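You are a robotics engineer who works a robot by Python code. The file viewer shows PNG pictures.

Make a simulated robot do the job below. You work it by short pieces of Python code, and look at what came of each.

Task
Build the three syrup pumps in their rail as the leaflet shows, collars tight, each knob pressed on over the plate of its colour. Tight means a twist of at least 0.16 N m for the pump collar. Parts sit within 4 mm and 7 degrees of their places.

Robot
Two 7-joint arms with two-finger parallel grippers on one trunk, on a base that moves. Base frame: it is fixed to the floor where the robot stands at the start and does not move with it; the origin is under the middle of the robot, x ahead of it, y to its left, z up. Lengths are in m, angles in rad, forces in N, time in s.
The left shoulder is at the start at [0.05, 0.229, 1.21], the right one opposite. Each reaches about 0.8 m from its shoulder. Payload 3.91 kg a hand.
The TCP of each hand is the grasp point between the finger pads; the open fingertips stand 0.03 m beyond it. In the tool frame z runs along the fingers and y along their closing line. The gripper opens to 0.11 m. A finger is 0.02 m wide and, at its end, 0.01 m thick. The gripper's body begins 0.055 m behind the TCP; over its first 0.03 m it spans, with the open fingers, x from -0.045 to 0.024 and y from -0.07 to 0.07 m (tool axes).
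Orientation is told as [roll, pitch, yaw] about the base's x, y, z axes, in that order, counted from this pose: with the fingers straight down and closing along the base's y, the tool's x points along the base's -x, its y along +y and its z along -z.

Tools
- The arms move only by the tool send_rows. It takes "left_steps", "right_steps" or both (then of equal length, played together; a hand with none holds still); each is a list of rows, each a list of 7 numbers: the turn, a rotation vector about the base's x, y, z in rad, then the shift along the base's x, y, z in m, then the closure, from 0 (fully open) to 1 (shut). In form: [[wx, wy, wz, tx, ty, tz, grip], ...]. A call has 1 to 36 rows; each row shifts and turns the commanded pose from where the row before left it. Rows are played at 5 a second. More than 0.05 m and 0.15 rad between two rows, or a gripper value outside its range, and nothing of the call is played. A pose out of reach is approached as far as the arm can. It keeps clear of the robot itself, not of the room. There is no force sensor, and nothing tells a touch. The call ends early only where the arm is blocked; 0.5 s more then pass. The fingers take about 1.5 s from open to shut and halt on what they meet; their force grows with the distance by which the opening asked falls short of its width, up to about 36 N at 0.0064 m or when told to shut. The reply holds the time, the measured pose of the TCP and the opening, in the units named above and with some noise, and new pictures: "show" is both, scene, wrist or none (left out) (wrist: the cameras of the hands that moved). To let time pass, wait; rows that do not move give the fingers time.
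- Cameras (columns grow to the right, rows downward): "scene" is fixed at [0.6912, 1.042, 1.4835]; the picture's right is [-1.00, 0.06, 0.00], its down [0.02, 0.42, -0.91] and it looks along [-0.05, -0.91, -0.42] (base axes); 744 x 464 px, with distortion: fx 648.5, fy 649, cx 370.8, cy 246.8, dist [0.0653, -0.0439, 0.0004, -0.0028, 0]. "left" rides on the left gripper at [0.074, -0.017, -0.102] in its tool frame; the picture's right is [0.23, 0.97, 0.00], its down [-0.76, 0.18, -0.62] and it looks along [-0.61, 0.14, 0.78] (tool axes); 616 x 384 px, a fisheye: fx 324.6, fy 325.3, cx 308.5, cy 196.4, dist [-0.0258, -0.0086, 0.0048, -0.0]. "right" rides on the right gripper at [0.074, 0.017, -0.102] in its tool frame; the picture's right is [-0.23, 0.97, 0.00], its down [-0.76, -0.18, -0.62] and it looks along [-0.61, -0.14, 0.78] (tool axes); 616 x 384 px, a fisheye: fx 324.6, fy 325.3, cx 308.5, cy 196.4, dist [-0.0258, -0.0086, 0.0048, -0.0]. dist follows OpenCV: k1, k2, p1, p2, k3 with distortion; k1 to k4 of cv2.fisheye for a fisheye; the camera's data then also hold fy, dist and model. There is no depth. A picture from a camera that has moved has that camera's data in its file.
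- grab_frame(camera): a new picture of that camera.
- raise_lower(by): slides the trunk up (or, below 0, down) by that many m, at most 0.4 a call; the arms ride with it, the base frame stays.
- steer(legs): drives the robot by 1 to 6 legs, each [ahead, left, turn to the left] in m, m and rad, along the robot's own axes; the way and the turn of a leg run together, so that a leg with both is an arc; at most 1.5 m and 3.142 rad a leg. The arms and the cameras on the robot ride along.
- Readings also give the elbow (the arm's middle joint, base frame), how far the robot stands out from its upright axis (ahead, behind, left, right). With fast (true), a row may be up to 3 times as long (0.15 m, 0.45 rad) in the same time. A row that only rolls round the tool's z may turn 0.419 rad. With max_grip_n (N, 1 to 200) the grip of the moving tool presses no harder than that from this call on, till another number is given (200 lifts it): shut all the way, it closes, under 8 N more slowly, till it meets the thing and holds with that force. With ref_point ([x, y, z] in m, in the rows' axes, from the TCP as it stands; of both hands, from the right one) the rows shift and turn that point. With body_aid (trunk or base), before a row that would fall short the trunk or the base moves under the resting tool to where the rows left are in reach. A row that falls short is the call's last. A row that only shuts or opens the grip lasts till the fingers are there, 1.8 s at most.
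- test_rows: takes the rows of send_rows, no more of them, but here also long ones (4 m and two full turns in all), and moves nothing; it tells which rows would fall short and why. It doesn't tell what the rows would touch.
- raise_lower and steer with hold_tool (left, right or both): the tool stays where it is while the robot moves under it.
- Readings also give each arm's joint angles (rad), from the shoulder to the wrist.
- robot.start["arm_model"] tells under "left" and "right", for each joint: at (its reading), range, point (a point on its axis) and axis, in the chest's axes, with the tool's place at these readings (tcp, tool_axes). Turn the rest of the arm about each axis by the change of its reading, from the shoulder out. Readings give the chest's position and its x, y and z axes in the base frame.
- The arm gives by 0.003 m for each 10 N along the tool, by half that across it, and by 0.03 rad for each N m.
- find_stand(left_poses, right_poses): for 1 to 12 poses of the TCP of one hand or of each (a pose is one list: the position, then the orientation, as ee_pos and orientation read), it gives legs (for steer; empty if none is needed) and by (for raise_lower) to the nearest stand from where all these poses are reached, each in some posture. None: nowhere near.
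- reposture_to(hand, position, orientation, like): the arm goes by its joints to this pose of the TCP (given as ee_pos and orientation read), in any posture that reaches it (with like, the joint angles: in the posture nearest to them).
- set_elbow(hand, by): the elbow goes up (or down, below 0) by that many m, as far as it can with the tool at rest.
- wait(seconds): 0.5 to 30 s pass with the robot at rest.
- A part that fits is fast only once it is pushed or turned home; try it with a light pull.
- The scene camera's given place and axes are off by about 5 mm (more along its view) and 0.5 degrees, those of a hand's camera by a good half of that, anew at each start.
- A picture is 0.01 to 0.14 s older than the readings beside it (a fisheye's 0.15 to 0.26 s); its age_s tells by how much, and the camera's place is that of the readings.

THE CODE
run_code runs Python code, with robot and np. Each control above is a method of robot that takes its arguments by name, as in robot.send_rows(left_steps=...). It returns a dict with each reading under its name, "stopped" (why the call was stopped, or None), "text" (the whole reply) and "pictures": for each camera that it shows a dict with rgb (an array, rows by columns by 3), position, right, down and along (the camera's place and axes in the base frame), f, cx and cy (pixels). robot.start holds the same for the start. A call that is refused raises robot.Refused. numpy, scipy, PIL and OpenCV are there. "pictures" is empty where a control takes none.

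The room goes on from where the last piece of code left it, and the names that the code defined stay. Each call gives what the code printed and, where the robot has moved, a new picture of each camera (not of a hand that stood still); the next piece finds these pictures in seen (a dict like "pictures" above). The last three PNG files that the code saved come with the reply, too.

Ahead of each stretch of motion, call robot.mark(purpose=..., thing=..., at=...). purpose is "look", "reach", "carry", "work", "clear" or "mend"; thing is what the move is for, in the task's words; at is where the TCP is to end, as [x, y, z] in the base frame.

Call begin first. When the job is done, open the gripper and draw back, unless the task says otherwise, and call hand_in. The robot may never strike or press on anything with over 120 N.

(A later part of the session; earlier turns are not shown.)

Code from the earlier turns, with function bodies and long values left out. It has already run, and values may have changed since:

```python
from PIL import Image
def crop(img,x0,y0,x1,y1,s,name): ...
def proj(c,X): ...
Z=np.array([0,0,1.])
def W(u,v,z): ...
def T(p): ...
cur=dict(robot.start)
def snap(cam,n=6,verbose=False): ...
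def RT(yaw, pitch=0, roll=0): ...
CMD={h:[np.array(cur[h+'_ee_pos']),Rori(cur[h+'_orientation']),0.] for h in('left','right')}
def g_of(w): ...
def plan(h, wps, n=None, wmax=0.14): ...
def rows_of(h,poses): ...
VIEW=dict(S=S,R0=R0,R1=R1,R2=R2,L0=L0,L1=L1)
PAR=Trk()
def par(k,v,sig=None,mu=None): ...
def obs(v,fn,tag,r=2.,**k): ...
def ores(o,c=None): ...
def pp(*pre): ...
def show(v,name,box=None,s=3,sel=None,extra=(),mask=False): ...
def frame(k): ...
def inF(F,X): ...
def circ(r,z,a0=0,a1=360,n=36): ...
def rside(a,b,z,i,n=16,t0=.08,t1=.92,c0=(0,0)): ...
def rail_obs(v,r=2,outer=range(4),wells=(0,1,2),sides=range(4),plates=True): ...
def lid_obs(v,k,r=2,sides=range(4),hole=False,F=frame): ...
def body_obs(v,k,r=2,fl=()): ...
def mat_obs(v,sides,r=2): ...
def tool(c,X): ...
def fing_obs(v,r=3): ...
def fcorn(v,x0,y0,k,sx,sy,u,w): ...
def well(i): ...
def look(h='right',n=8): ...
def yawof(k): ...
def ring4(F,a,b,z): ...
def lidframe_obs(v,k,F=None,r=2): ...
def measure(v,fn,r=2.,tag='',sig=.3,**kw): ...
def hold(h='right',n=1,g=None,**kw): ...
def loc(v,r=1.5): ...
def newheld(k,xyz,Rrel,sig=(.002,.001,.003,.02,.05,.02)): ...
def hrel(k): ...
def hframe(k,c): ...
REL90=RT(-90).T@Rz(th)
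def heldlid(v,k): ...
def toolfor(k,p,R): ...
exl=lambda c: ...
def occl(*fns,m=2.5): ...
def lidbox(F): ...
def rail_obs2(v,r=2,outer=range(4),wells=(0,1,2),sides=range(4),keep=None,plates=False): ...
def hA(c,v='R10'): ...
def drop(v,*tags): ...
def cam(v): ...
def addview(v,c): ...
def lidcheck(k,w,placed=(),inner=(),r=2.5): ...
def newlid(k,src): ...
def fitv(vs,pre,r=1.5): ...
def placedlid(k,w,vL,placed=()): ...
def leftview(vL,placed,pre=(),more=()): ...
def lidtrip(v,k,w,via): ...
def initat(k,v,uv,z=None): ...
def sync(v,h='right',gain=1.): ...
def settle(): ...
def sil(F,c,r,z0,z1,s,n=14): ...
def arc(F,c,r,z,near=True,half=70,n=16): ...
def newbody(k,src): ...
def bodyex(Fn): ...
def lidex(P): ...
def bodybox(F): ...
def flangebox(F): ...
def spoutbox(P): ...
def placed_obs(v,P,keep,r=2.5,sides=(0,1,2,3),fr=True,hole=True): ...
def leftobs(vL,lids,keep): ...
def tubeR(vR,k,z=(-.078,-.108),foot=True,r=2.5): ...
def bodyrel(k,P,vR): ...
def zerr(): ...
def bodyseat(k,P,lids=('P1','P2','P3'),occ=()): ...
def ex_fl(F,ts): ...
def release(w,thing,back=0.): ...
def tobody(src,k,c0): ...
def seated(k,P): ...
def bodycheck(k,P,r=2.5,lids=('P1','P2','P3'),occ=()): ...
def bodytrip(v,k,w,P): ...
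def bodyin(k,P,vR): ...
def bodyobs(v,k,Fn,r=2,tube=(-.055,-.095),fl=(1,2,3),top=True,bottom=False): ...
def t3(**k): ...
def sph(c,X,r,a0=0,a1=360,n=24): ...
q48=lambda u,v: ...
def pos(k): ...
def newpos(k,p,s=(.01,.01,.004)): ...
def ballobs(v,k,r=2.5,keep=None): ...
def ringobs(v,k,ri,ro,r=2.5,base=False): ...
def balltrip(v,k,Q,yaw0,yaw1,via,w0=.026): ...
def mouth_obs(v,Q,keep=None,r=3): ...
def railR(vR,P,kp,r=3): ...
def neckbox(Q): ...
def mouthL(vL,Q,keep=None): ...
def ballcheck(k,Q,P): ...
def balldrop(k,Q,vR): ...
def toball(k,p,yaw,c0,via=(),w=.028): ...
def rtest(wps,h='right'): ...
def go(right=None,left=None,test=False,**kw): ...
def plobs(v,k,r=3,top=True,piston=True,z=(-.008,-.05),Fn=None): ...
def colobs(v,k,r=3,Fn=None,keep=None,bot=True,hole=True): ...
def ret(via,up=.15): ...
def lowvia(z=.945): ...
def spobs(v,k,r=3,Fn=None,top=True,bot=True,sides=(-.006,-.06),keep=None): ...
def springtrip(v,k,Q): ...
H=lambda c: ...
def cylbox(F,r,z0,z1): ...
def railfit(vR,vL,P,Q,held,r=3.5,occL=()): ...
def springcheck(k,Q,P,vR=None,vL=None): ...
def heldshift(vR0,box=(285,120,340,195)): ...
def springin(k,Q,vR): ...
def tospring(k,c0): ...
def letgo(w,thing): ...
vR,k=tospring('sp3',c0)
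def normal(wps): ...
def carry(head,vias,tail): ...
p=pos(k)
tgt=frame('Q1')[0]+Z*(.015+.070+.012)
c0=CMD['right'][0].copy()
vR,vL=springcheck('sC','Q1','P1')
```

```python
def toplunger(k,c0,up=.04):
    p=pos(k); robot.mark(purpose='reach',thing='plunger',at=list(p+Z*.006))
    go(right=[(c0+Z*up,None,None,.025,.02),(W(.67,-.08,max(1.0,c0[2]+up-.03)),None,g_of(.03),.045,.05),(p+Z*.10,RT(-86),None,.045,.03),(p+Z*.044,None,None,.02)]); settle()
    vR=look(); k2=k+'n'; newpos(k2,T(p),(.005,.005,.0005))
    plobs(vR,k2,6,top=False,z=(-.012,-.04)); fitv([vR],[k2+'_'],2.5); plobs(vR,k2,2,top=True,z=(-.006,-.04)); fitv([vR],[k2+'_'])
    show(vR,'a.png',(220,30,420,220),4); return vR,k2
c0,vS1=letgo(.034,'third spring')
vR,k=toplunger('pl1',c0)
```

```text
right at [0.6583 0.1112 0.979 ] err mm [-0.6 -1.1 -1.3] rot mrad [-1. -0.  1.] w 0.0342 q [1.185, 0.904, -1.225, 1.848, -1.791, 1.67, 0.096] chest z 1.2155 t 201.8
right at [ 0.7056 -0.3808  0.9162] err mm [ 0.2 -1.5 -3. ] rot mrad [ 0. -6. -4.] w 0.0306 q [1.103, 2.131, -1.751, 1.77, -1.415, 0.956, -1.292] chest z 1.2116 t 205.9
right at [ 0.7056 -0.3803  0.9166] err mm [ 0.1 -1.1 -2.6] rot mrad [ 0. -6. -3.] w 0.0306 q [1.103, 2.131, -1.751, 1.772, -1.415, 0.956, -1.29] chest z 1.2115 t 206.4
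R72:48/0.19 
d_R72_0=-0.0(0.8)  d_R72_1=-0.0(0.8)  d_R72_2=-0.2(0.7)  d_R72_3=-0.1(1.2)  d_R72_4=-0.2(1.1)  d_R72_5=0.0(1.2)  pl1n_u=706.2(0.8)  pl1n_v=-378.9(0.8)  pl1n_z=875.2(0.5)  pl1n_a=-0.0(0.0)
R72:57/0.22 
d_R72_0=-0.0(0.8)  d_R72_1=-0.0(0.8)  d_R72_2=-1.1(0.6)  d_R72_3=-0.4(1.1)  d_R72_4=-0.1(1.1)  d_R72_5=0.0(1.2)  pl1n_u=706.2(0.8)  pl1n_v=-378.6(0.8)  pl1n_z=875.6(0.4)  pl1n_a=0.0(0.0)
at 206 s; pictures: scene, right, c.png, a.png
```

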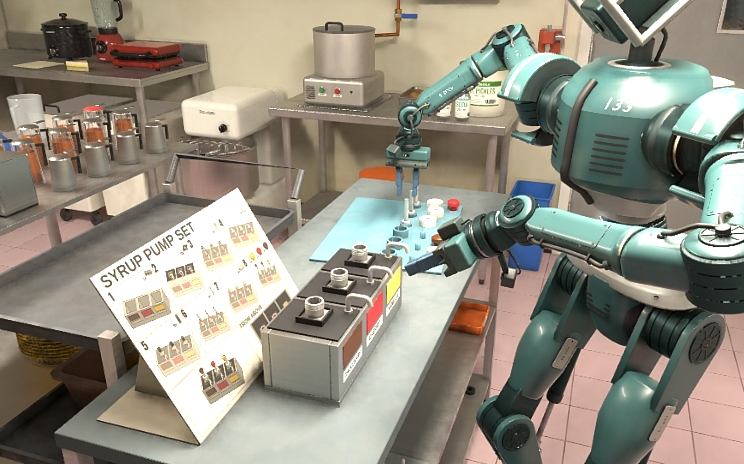

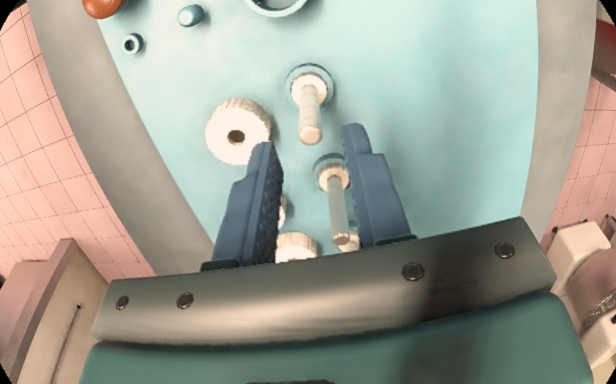

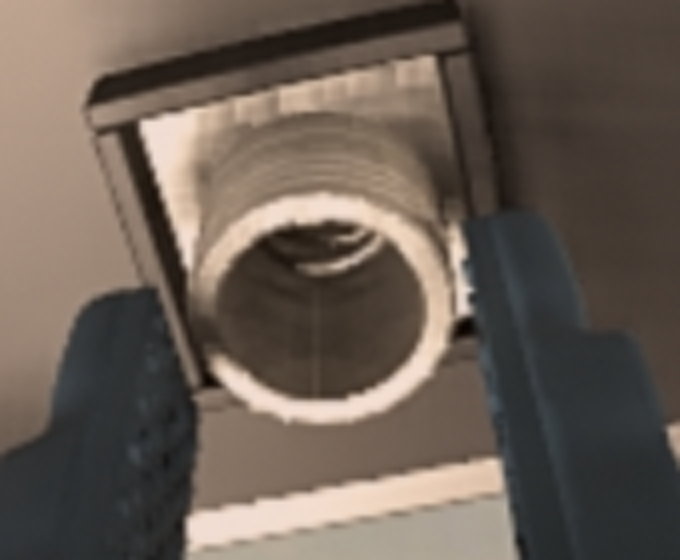

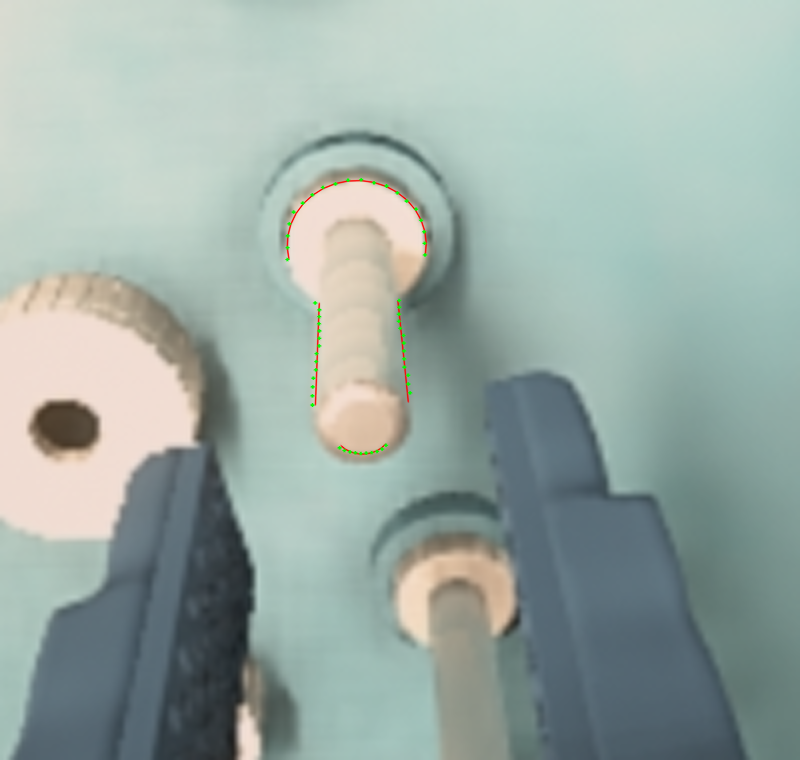

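```python
def plungertrip(v,k,Q):
    sync(v,gain=.8); p=pos(k)
    go(right=[(p+Z*.03,RT(-86),None,.01,.004),(p+Z*.006,None,g_of(.022),.009)])
    hold(g=1.,max_grip_n=20); assert .009<cur['right_width']<.0135
    tgt=frame(Q)[0]+Z*(.006+.080+.011); c0=CMD['right'][0].copy()
    robot.mark(purpose='carry',thing='plunger',at=list(tgt-Z*.04))
    carry([(c0+Z*.02,None,None,.01)],[[(c0+W(0,.01,h),None,None,.035,.03),(W(u,-.12,z),None,None,.045,.05),(W(.657,.02,1.065),RT(-90),None,.045,.04)] for h,u,z in((.10,.68,1.0),(.10,.70,.97),(.10,.76,.97),(.095,.62,.96))],[(tgt+Z*.024,None,None,.045,.015),(tgt+Z*.008,None,None,.012),(tgt,None,None,.005)])
plungertrip(vR,k,'Q3')
vR=look(); vL=look('left'); newheld('pA',(0,0,.006),REL90,(.002,.0005,.002,.005,.03,1e-6))
H=lambda c:hframe('pA',cam(vR))
ex=[lambda c:inF(H(c),circ(.006,-.002)),lambda c:inF(H(c),circ(.0116,-.0663)),lambda c:inF(H(c),circ(.0116,-.08)),lambda c:inF(frame('Q3'),circ(.0125,0))]
show(vR,'a.png',(220,30,420,220),5,extra=ex); show(vL,'b.png',(320,60,460,220),6,extra=ex)
```

```text
right at [ 0.705  -0.3777  0.8826] err mm [-1.3  1.   1. ] rot mrad [-0.  1.  3.] w 0.0244 q [1.124, 2.059, -1.852, 1.728, -1.436, 0.874, -1.278] chest z 1.2113 t 207.8
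right at [ 0.7051 -0.3776  0.8825] err mm [-1.2  1.   0.9] rot mrad [ 0. -1.  3.] w 0.0113 q [1.124, 2.059, -1.852, 1.728, -1.436, 0.874, -1.278] chest z 1.2113 t 209.0
path 0
right at [0.654  0.3456 1.0427] err mm [ 0.   0.6 -0.1] rot mrad [-1.  3.  4.] w 0.0113 q [1.513, 0.096, -1.339, 0.777, -1.772, 1.688, -0.136] chest z 1.2175 t 214.2
right at [0.6539 0.3457 1.0427] err mm [-0.1  0.7 -0.1] rot mrad [-1.  3.  4.] w 0.0113 q [1.511, 0.096, -1.339, 0.777, -1.772, 1.688, -0.136] chest z 1.2175 t 214.7
at 215 s; pictures: scene, right, a.png, b.png
```

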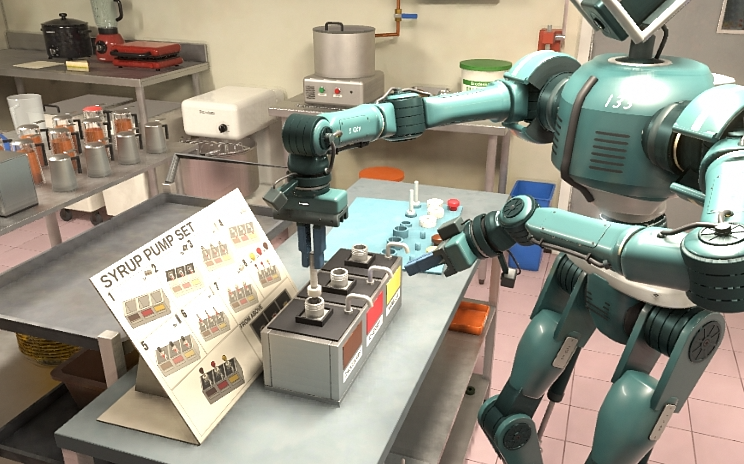

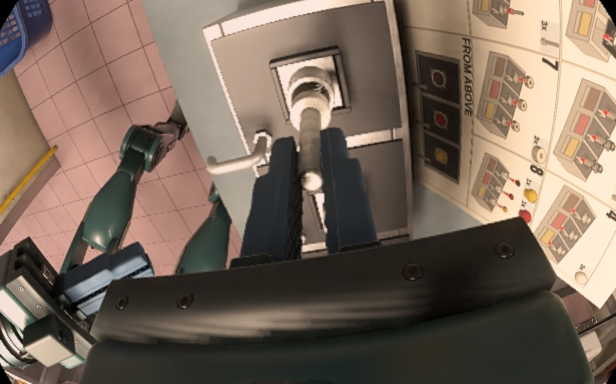

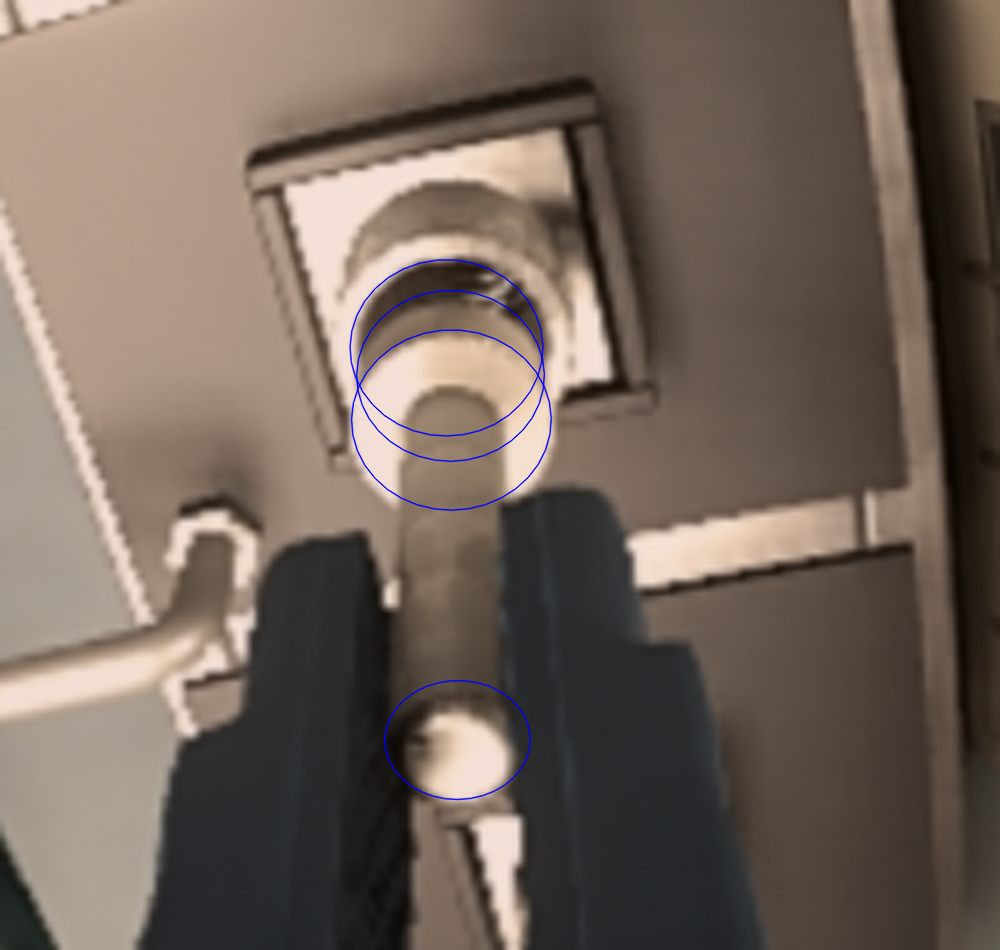

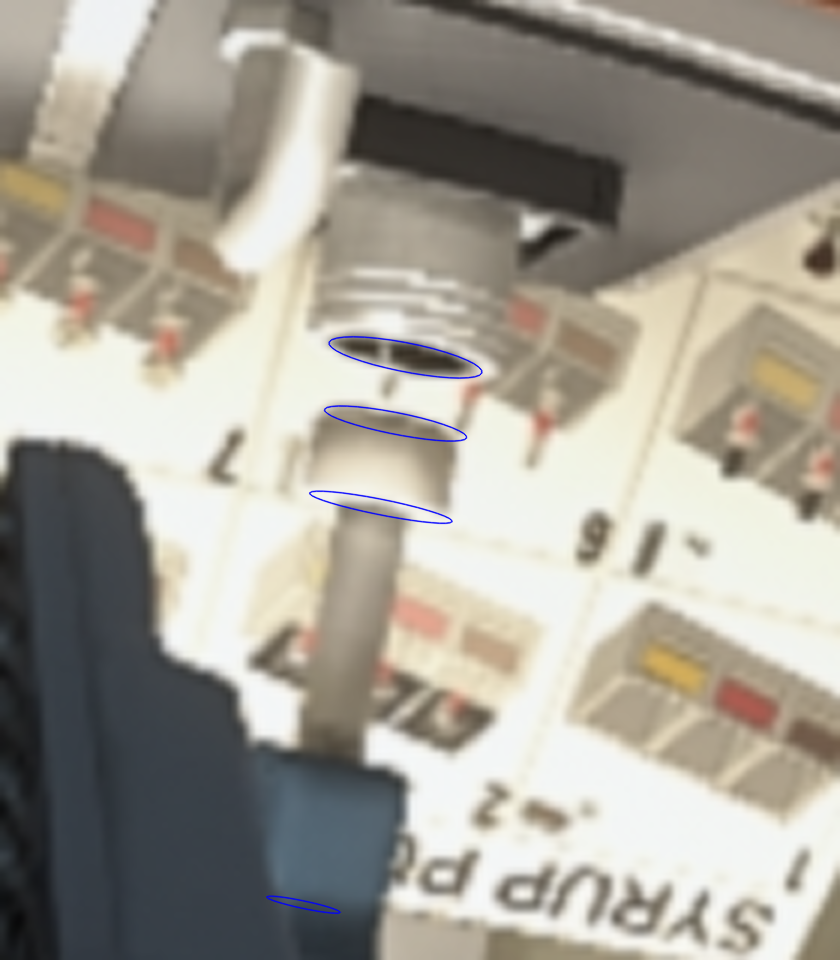

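```python
import inspect
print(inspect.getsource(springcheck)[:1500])
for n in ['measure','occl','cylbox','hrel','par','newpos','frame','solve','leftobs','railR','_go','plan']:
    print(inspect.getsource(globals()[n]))
pp('PL_','C_','pA_')
```

```text
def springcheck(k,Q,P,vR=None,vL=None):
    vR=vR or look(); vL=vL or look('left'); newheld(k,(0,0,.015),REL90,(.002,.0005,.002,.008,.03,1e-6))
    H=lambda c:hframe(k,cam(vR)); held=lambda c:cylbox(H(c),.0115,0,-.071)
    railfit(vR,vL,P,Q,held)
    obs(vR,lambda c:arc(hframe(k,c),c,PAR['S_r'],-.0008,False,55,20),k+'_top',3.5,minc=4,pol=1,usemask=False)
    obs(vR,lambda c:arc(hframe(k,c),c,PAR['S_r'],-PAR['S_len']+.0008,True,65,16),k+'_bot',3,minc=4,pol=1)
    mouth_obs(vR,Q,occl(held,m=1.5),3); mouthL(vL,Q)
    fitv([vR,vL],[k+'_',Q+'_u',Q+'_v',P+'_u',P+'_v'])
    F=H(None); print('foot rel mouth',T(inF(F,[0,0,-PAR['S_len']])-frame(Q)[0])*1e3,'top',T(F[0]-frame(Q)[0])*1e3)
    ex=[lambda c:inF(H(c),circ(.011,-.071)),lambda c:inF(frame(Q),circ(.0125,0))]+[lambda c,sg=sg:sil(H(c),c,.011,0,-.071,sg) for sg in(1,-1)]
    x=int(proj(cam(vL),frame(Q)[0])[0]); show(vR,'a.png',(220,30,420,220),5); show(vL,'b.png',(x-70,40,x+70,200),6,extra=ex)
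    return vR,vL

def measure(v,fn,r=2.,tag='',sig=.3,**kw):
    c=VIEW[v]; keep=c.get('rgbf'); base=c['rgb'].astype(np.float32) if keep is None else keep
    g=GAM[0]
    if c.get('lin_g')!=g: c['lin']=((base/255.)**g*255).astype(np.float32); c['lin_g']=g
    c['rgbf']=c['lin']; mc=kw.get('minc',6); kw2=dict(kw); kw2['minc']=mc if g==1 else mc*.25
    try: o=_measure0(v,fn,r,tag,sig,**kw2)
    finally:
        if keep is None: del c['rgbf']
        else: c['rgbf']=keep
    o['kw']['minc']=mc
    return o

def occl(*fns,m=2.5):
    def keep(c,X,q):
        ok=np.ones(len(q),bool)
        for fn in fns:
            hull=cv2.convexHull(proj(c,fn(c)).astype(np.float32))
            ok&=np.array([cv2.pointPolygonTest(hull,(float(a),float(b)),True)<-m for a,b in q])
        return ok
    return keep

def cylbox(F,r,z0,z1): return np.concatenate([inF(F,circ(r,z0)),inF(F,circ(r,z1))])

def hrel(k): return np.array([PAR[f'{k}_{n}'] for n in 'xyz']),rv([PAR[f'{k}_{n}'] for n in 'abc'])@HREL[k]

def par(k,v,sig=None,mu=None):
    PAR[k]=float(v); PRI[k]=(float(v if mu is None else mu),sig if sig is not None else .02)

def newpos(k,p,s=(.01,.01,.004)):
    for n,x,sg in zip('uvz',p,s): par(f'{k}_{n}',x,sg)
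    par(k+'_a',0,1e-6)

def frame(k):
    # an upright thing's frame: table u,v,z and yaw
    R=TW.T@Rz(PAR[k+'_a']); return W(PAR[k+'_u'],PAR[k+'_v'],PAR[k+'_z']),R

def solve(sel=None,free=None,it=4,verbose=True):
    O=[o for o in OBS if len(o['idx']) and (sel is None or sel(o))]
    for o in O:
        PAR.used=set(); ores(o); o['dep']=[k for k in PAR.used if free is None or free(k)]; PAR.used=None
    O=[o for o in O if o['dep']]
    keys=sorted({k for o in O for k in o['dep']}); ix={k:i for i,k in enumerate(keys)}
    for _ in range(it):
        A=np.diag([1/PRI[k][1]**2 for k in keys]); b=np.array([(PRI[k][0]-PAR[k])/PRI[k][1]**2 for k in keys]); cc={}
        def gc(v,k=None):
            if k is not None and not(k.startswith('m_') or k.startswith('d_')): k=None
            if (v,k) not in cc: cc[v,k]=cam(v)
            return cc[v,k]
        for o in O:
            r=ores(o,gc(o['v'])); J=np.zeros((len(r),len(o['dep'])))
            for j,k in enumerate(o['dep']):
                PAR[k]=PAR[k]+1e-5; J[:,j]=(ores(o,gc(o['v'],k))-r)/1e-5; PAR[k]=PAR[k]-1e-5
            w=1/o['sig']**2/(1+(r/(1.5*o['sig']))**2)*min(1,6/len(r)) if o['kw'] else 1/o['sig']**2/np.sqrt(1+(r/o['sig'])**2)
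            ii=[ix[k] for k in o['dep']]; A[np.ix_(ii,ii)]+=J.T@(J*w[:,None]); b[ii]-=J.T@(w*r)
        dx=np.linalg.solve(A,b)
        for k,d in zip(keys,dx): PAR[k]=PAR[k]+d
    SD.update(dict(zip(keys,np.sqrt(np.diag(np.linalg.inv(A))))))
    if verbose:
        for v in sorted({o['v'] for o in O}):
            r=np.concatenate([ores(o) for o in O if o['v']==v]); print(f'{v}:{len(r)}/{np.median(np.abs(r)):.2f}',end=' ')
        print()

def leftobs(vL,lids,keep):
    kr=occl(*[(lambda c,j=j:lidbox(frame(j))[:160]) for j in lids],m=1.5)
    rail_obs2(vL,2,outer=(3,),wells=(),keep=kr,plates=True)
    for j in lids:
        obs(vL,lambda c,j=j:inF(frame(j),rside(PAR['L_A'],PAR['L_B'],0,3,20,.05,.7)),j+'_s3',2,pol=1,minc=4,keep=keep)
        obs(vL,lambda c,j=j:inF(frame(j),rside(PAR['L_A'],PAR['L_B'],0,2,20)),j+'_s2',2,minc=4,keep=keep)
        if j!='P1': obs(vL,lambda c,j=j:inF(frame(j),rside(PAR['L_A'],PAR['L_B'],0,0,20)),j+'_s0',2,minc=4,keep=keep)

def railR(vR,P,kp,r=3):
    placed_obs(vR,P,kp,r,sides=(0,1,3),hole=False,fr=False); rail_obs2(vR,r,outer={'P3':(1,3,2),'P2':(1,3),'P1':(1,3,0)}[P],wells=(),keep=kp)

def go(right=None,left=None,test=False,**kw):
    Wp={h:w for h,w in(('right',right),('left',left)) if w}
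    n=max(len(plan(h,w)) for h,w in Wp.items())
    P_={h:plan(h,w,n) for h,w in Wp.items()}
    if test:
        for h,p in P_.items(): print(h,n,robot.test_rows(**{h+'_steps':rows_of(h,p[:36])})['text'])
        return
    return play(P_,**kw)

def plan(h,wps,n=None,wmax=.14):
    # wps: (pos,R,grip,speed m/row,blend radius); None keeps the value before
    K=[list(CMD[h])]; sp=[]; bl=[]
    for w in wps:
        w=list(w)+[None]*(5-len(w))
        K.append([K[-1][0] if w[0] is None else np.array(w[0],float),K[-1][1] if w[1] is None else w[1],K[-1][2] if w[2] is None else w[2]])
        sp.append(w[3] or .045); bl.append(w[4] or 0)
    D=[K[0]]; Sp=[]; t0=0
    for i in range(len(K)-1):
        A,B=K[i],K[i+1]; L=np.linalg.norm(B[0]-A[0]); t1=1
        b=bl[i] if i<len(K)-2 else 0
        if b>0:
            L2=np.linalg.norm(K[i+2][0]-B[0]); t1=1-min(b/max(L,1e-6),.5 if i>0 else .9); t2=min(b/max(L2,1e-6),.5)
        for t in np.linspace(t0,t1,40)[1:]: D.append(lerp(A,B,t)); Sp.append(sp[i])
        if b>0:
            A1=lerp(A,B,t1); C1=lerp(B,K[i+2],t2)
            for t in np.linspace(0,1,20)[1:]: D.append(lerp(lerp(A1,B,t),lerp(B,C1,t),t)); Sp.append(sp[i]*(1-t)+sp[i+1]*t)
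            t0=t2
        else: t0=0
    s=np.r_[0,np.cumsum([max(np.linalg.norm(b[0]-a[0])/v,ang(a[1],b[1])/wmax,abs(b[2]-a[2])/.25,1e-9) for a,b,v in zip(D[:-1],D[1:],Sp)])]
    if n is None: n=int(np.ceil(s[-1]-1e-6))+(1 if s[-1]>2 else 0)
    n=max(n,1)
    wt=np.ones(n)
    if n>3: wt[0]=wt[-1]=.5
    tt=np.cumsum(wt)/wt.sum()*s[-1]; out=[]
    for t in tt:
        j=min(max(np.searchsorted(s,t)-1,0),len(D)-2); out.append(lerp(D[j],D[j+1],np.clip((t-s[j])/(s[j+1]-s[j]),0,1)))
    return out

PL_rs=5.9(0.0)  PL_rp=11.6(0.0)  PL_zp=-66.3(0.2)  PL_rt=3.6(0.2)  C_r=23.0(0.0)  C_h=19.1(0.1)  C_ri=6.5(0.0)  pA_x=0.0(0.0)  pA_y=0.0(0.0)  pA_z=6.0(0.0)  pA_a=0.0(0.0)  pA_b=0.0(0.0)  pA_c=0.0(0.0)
at 215 s; pictures: none, as the robot has not moved
```

```python
Image.fromarray(VIEW[vR]['rgb']).resize((1232,768)).save('a.png');Image.fromarray(VIEW[vL]['rgb']).resize((1232,768)).save('b.png')
```

```text
at 215 s; pictures: a.png, b.png
```

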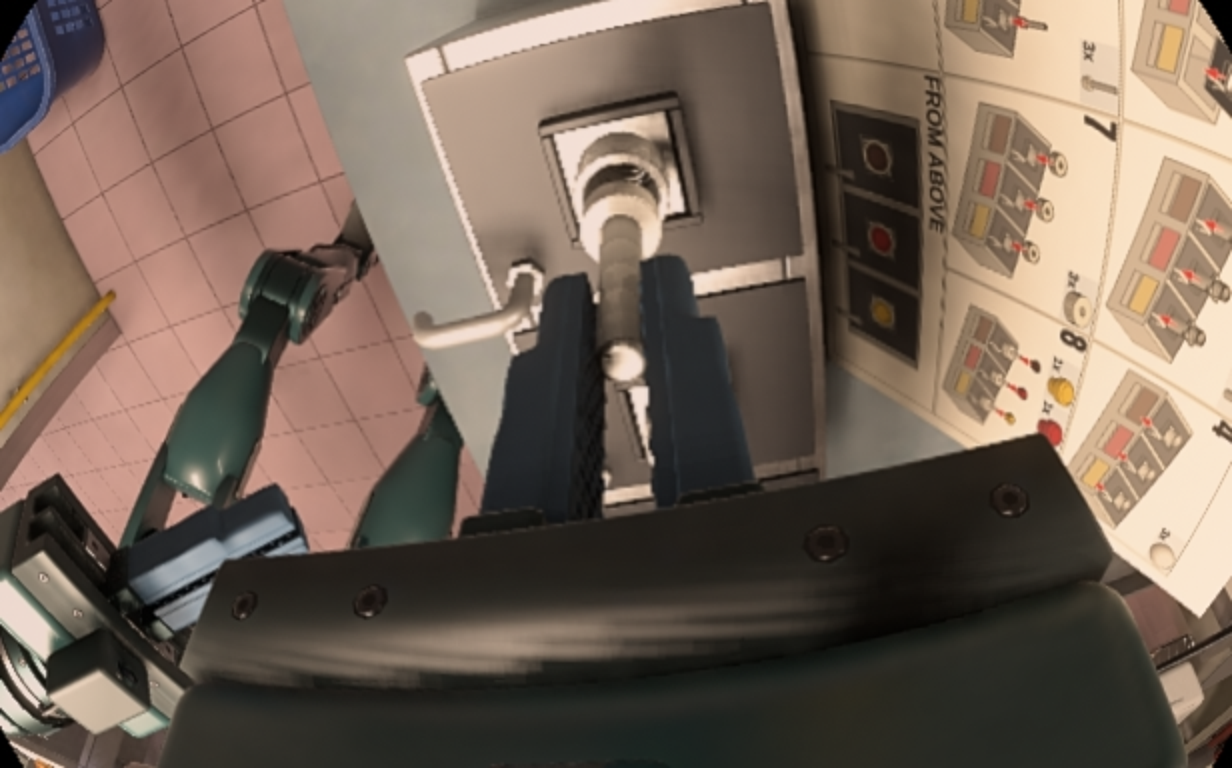

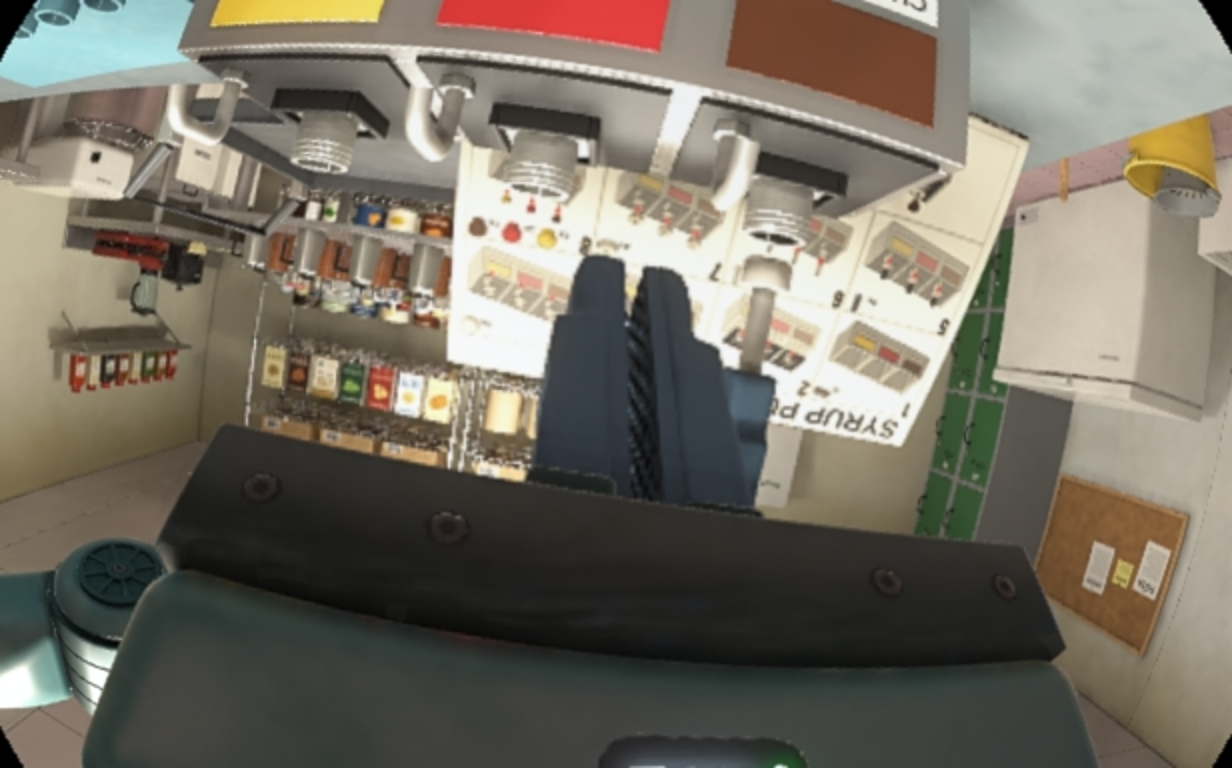

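```python
def plungercheck(k,Q,P,vR=None,vL=None,init=(0,0,.006)):
    vR=vR or look(); vL=vL or look('left'); newheld(k,init,REL90,(.002,.0005,.002,.008,.03,1e-6))
    H=lambda c:hframe(k,cam(vR)); held=lambda c:cylbox(H(c),.012,-.06,-.081)
    railfit(vR,vL,P,Q,held)
    mouth_obs(vR,Q,occl(held,m=1.5),3); mouthL(vL,Q)
    for sg in(1,-1):
        obs(vL,lambda c,sg=sg:sil(H(c),c,PAR['PL_rs'],-.034,-.060,sg,12),f'{k}_s{sg}',4,minc=4,usemask=False)
    obs(vR,lambda c:arc(H(c),c,PAR['PL_rp'],PAR['PL_zp'],True,75,20),k+'_p',3,pol=1,minc=4)
    obs(vR,lambda c:arc(H(c),c,PAR['PL_rs'],PAR['PL_zp'],True,60,10),k+'_pb',3,pol=-1,minc=4)
    fitv([vR,vL],[k+'_',Q+'_u',Q+'_v',P+'_u',P+'_v'])
    plshow(k,Q,vR,vL); return vR,vL
def plshow(k,Q,vR,vL):
    H=lambda c:hframe(k,cam(vR))
    F=H(None); print('foot rel mouth',T(inF(F,[0,0,-.08])-frame(Q)[0])*1e3,'top',T(F[0]-frame(Q)[0])*1e3)
    ex=[lambda c:inF(H(c),circ(.0116,-.08)),lambda c:inF(H(c),circ(.0116,PAR['PL_zp'])),lambda c:inF(frame(Q),circ(.0125,0)),lambda c:inF(H(c),circ(.004,0)),lambda c:inF(H(c),circ(.006,-.002))]
    x=int(proj(cam(vL),frame(Q)[0])[0]); show(vR,'a.png',(250,35,380,205),6,extra=ex); show(vL,'b.png',(x-60,60,x+60,200),7,extra=ex)
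plungercheck('pA','Q3','P3',vR,vL)
```

```text
L74:269/0.21 R73:175/0.15 
P3_u=654.9(0.1)  P3_v=345.1(0.1)  Q3_u=654.1(0.2)  Q3_v=345.1(0.1)  d_R73_0=-0.4(0.2)  d_R73_1=0.9(0.2)  d_R73_2=2.0(0.2)  d_R73_3=0.3(1.1)  d_R73_4=0.4(1.2)  d_R73_5=-0.7(0.9)  d_L74_0=-0.4(0.2)  d_L74_1=0.6(0.2)  d_L74_2=0.3(0.2)  d_L74_3=-0.8(0.7)  d_L74_4=0.4(1.0)  d_L74_5=0.5(0.9)  pA_x=-1.5(0.6)  pA_y=-0.1(0.4)  pA_z=6.9(0.6)  pA_a=2.7(5.7)  pA_b=0.5(11.4)  pA_c=0.0(0.0)
foot rel mouth [-0.6853 -0.4499 11.8716] top [-0.1361 -0.4348 91.8697]
at 215 s; pictures: a.png, b.png
```

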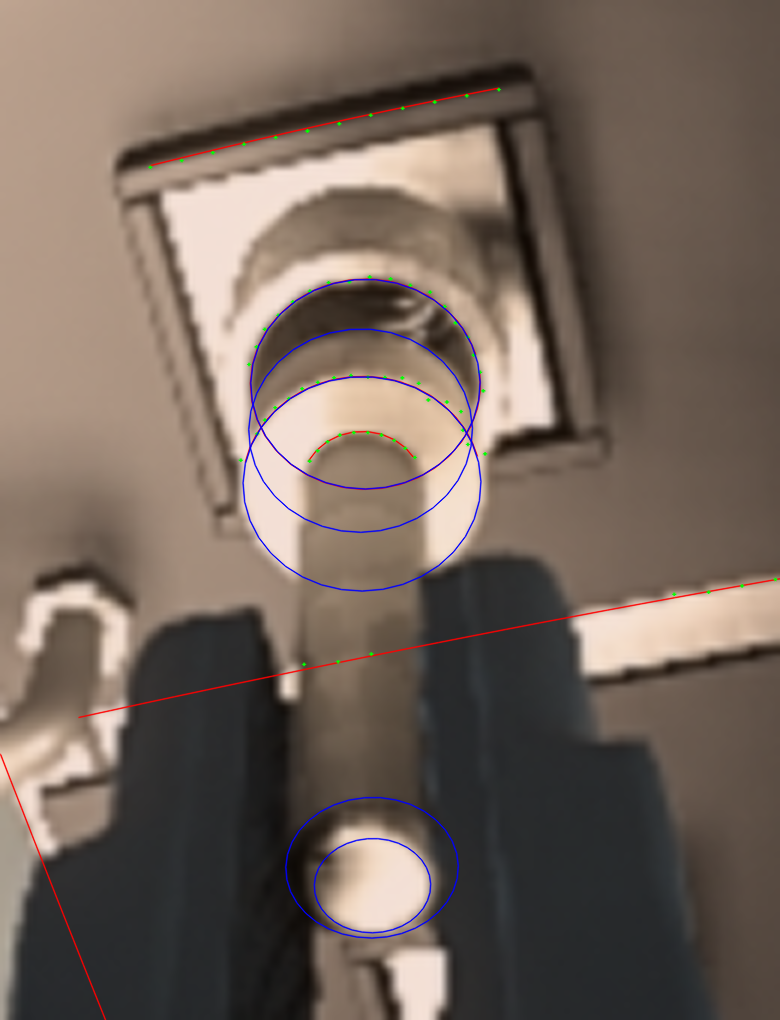

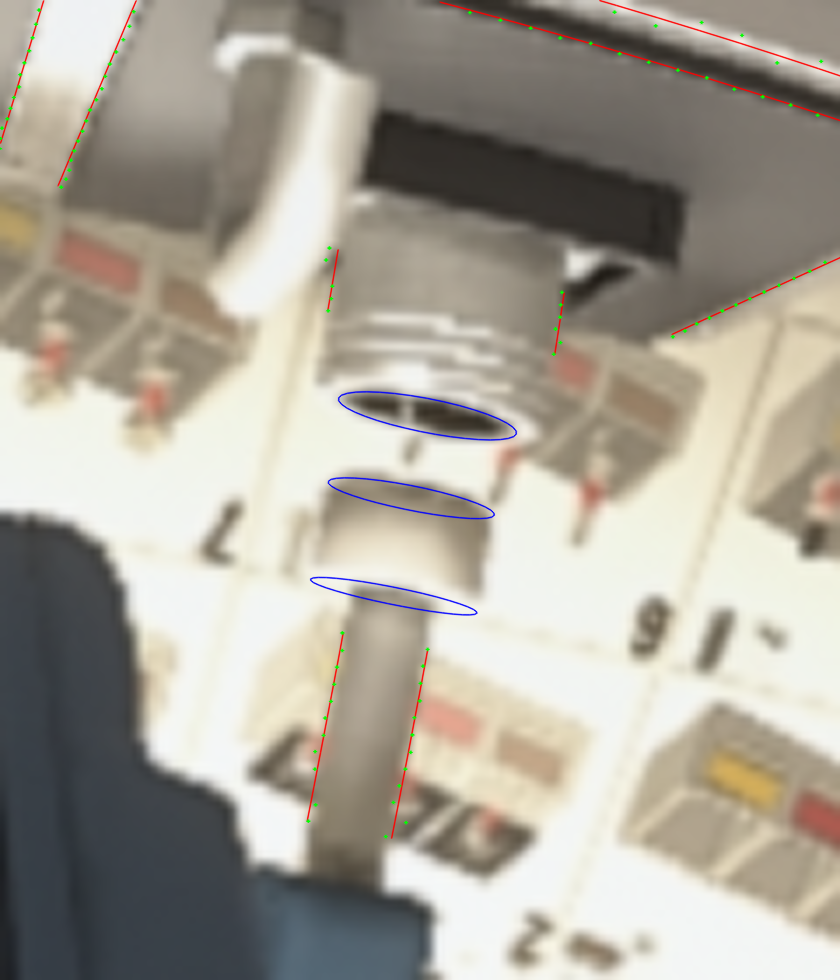

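```python
def plungerin(k,Q,vR,depth=.029):
    sync(vR,gain=.9); t,Qr=hrel(k); foot=t+Qr@[0,0,-.08]
    Rt=RT(-90); at=lambda h:frame(Q)[0]+Z*h-Rt@foot
    robot.mark(purpose='carry',thing='plunger',at=list(at(-depth)))
    go(right=[(at(.005),Rt,None,.004),(at(-.009),None,None,.004)])
    sh=heldshift(vR,(298,150,324,192)); print('shift in grip',sh,'zerr',zerr())
    if max(map(abs,sh[0]))>1: raise Exception('plunger caught')
    go(right=[(at(-depth+.005),None,None,.008),(at(-depth),None,None,.004)]); settle()
    print('shift in grip',heldshift(vR,(298,150,324,192)))
    c=snap('right',4); crop(c['rgb'],220,30,420,220,3,'a.png'); c=snap('left',4); x=int(proj(c,frame(Q)[0])[0]); crop(c['rgb'],x-70,30,x+70,200,4,'b.png')
plungerin('pA','Q3',vR)
```

```text
right at [0.6531 0.3476 1.024 ] err mm [-1.4  1.1  0.3] rot mrad [-1.  3.  4.] w 0.0113 q [1.482, 0.093, -1.351, 0.768, -1.782, 1.653, -0.14] chest z 1.2175 t 216.4
shift in grip ((0, 0), 0.99) zerr 0.00033121784161238566
right at [0.6523 0.3464 1.0035] err mm [-2.2 -0.1 -0.2] rot mrad [-1.  1.  4.] w 0.0113 q [1.452, 0.093, -1.363, 0.768, -1.792, 1.621, -0.14] chest z 1.2175 t 217.6
right at [0.6523 0.3465 1.0035] err mm [-2.1  0.  -0.2] rot mrad [-1.  3.  4.] w 0.0113 q [1.452, 0.093, -1.363, 0.764, -1.792, 1.623, -0.141] chest z 1.2175 t 218.1
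shift in grip ((0, 0), 0.99)
at 218 s; pictures: scene, right, a.png, b.png
```

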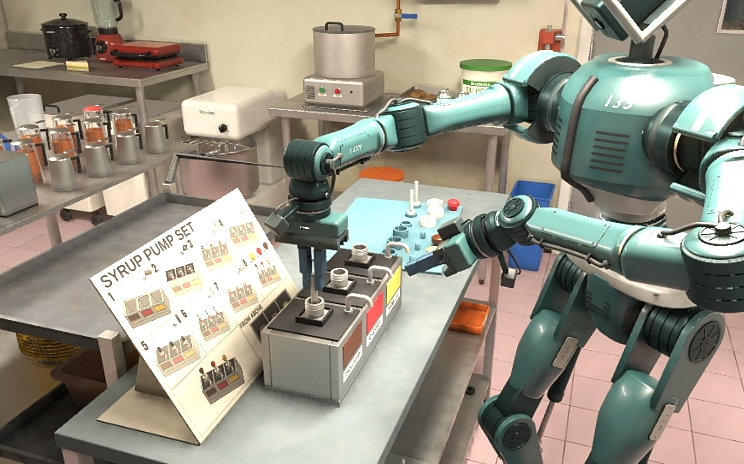

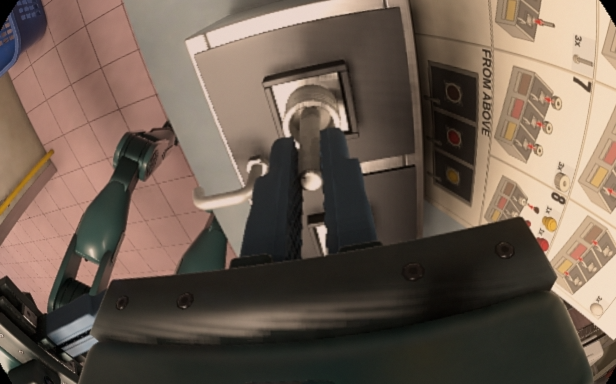

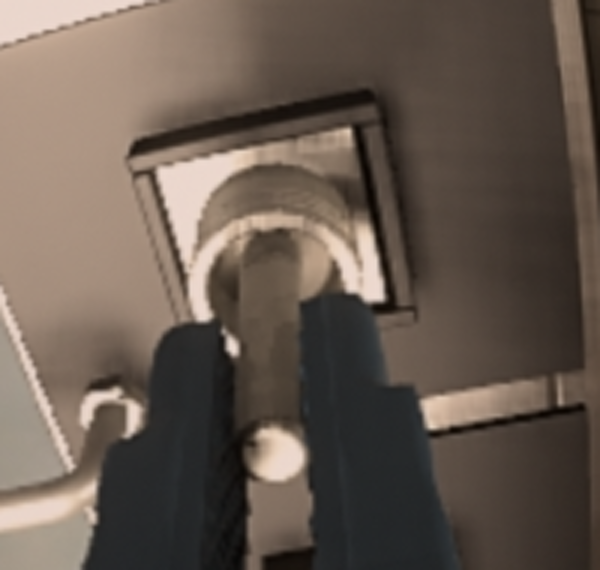

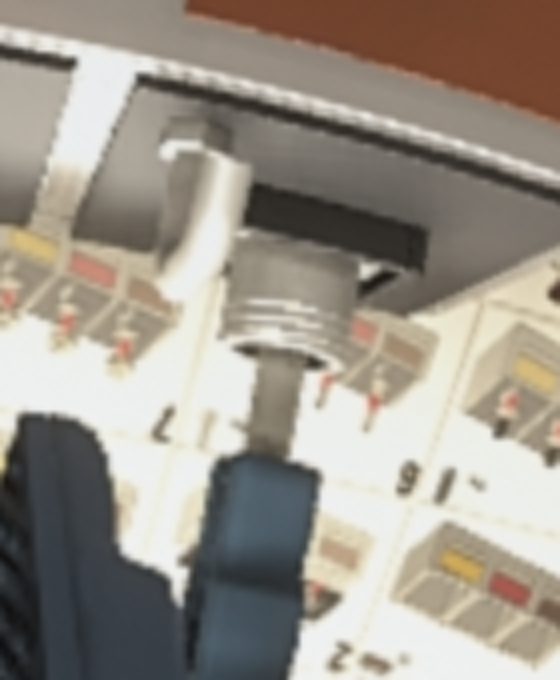

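```python
c0,v=letgo(.03,'plunger'); vL=look('left'); c=VIEW[vL]; x=int(proj(cam(vL),frame('Q3')[0])[0]); crop(c['rgb'],x-70,30,x+70,200,5,'b.png')
newpos('pQ3',T(frame('Q3')[0])+[0,0,.05],(.003,.003,.01))
show(v,'a.png',(250,35,380,205),6,extra=[lambda c:inF(frame('Q3'),circ(.0125,0)),lambda c:inF(frame('Q3'),circ(.004,.05))])
```

```text
right at [0.6532 0.3475 1.0028] err mm [-1.2  1.  -0.9] rot mrad [ 1. -5.  3.] w 0.0298 q [1.45, 0.098, -1.367, 0.78, -1.798, 1.618, -0.131] chest z 1.2175 t 218.9
at 219 s; pictures: scene, right, c.png, b.png, a.png
```

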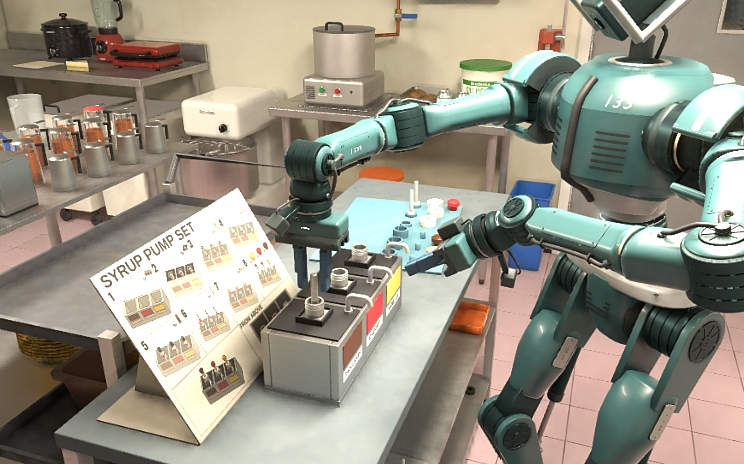

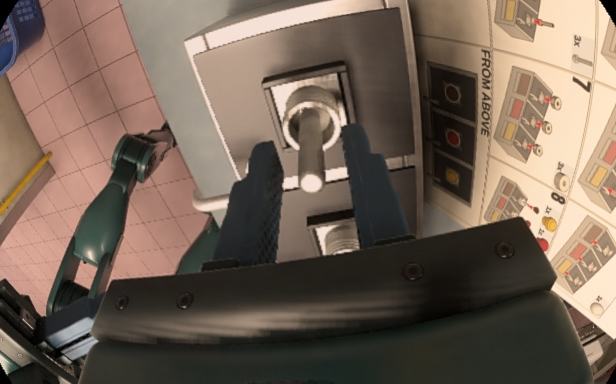

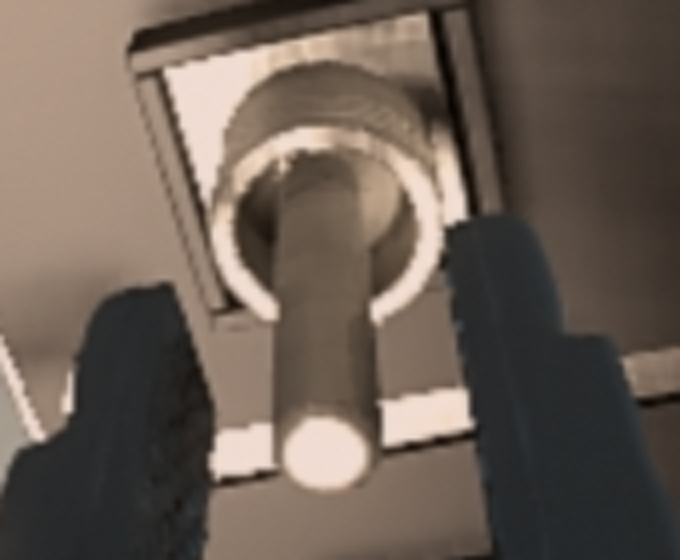

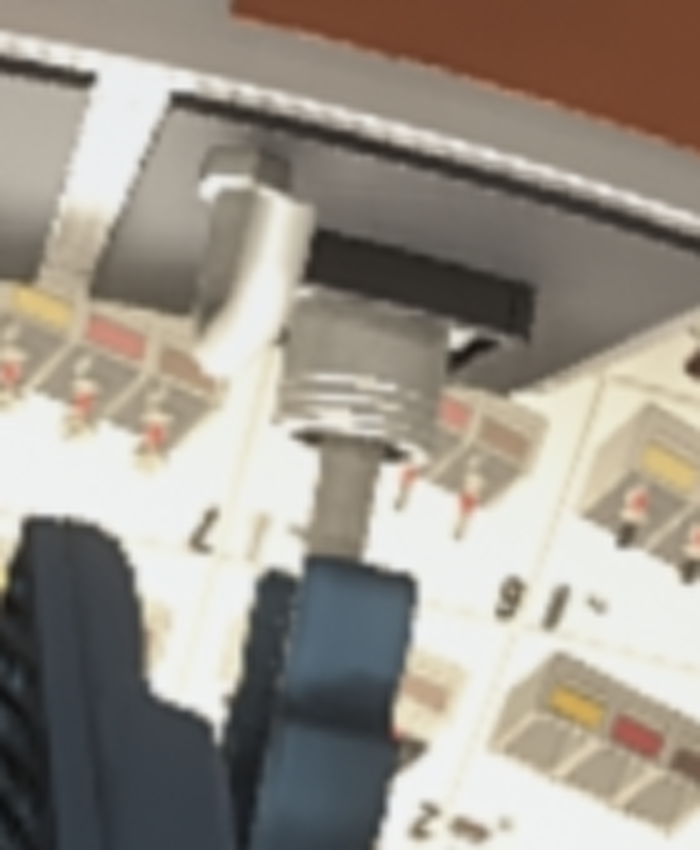

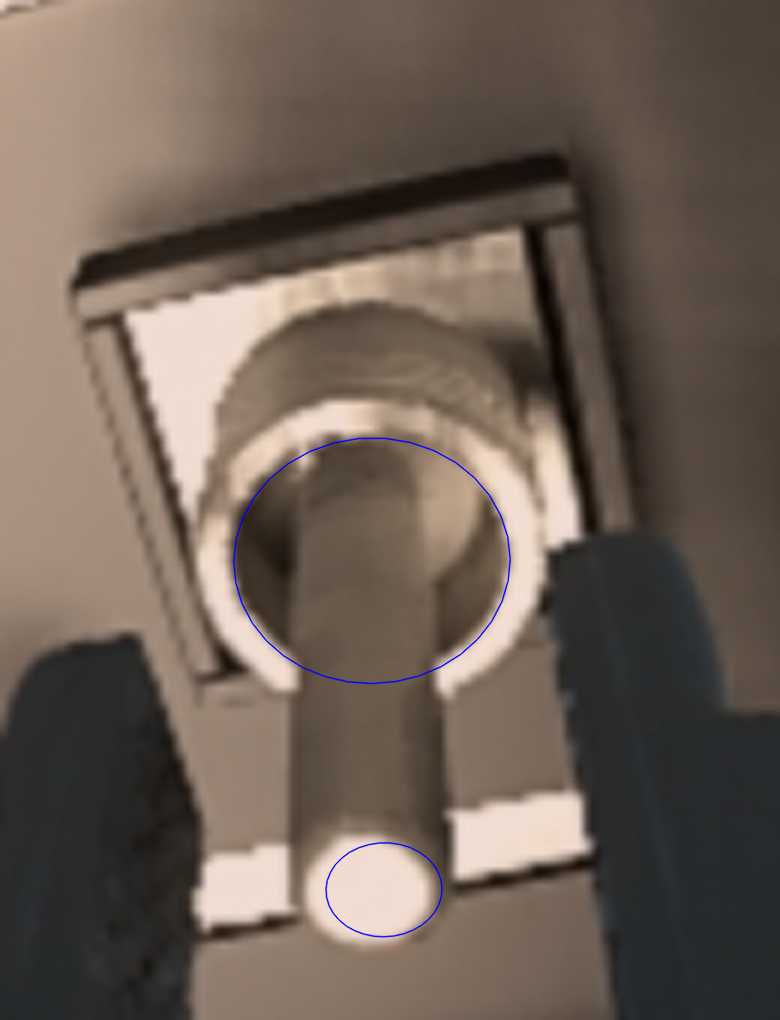

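```python
vR,k2=toplunger('pl2',c0,up=.045)
```

```text
right at [ 0.712  -0.4538  0.917 ] err mm [-1.1  0.9 -2.2] rot mrad [-2. -2. -0.] w 0.0298 q [1.347, 2.166, -1.878, 1.531, -1.408, 1.087, -1.559] chest z 1.2158 t 224.4
right at [ 0.7122 -0.4535  0.9173] err mm [-0.9  1.2 -1.9] rot mrad [-2. -2. -0.] w 0.0298 q [1.347, 2.168, -1.876, 1.532, -1.408, 1.087, -1.557] chest z 1.2158 t 224.9
R77:45/0.24 
d_R77_0=-0.0(0.8)  d_R77_1=-0.0(0.8)  d_R77_2=-0.3(0.7)  d_R77_3=0.0(1.2)  d_R77_4=0.0(1.1)  d_R77_5=-0.0(1.2)  pl2n_u=713.4(0.8)  pl2n_v=-453.3(0.8)  pl2n_z=875.3(0.5)  pl2n_a=0.0(0.0)
R77:56/0.25 
d_R77_0=-0.0(0.8)  d_R77_1=-0.0(0.8)  d_R77_2=-1.0(0.6)  d_R77_3=-0.4(1.1)  d_R77_4=0.1(1.1)  d_R77_5=-0.0(1.2)  pl2n_u=713.4(0.8)  pl2n_v=-453.2(0.8)  pl2n_z=875.6(0.4)  pl2n_a=0.0(0.0)
at 225 s; pictures: scene, right, a.png
```

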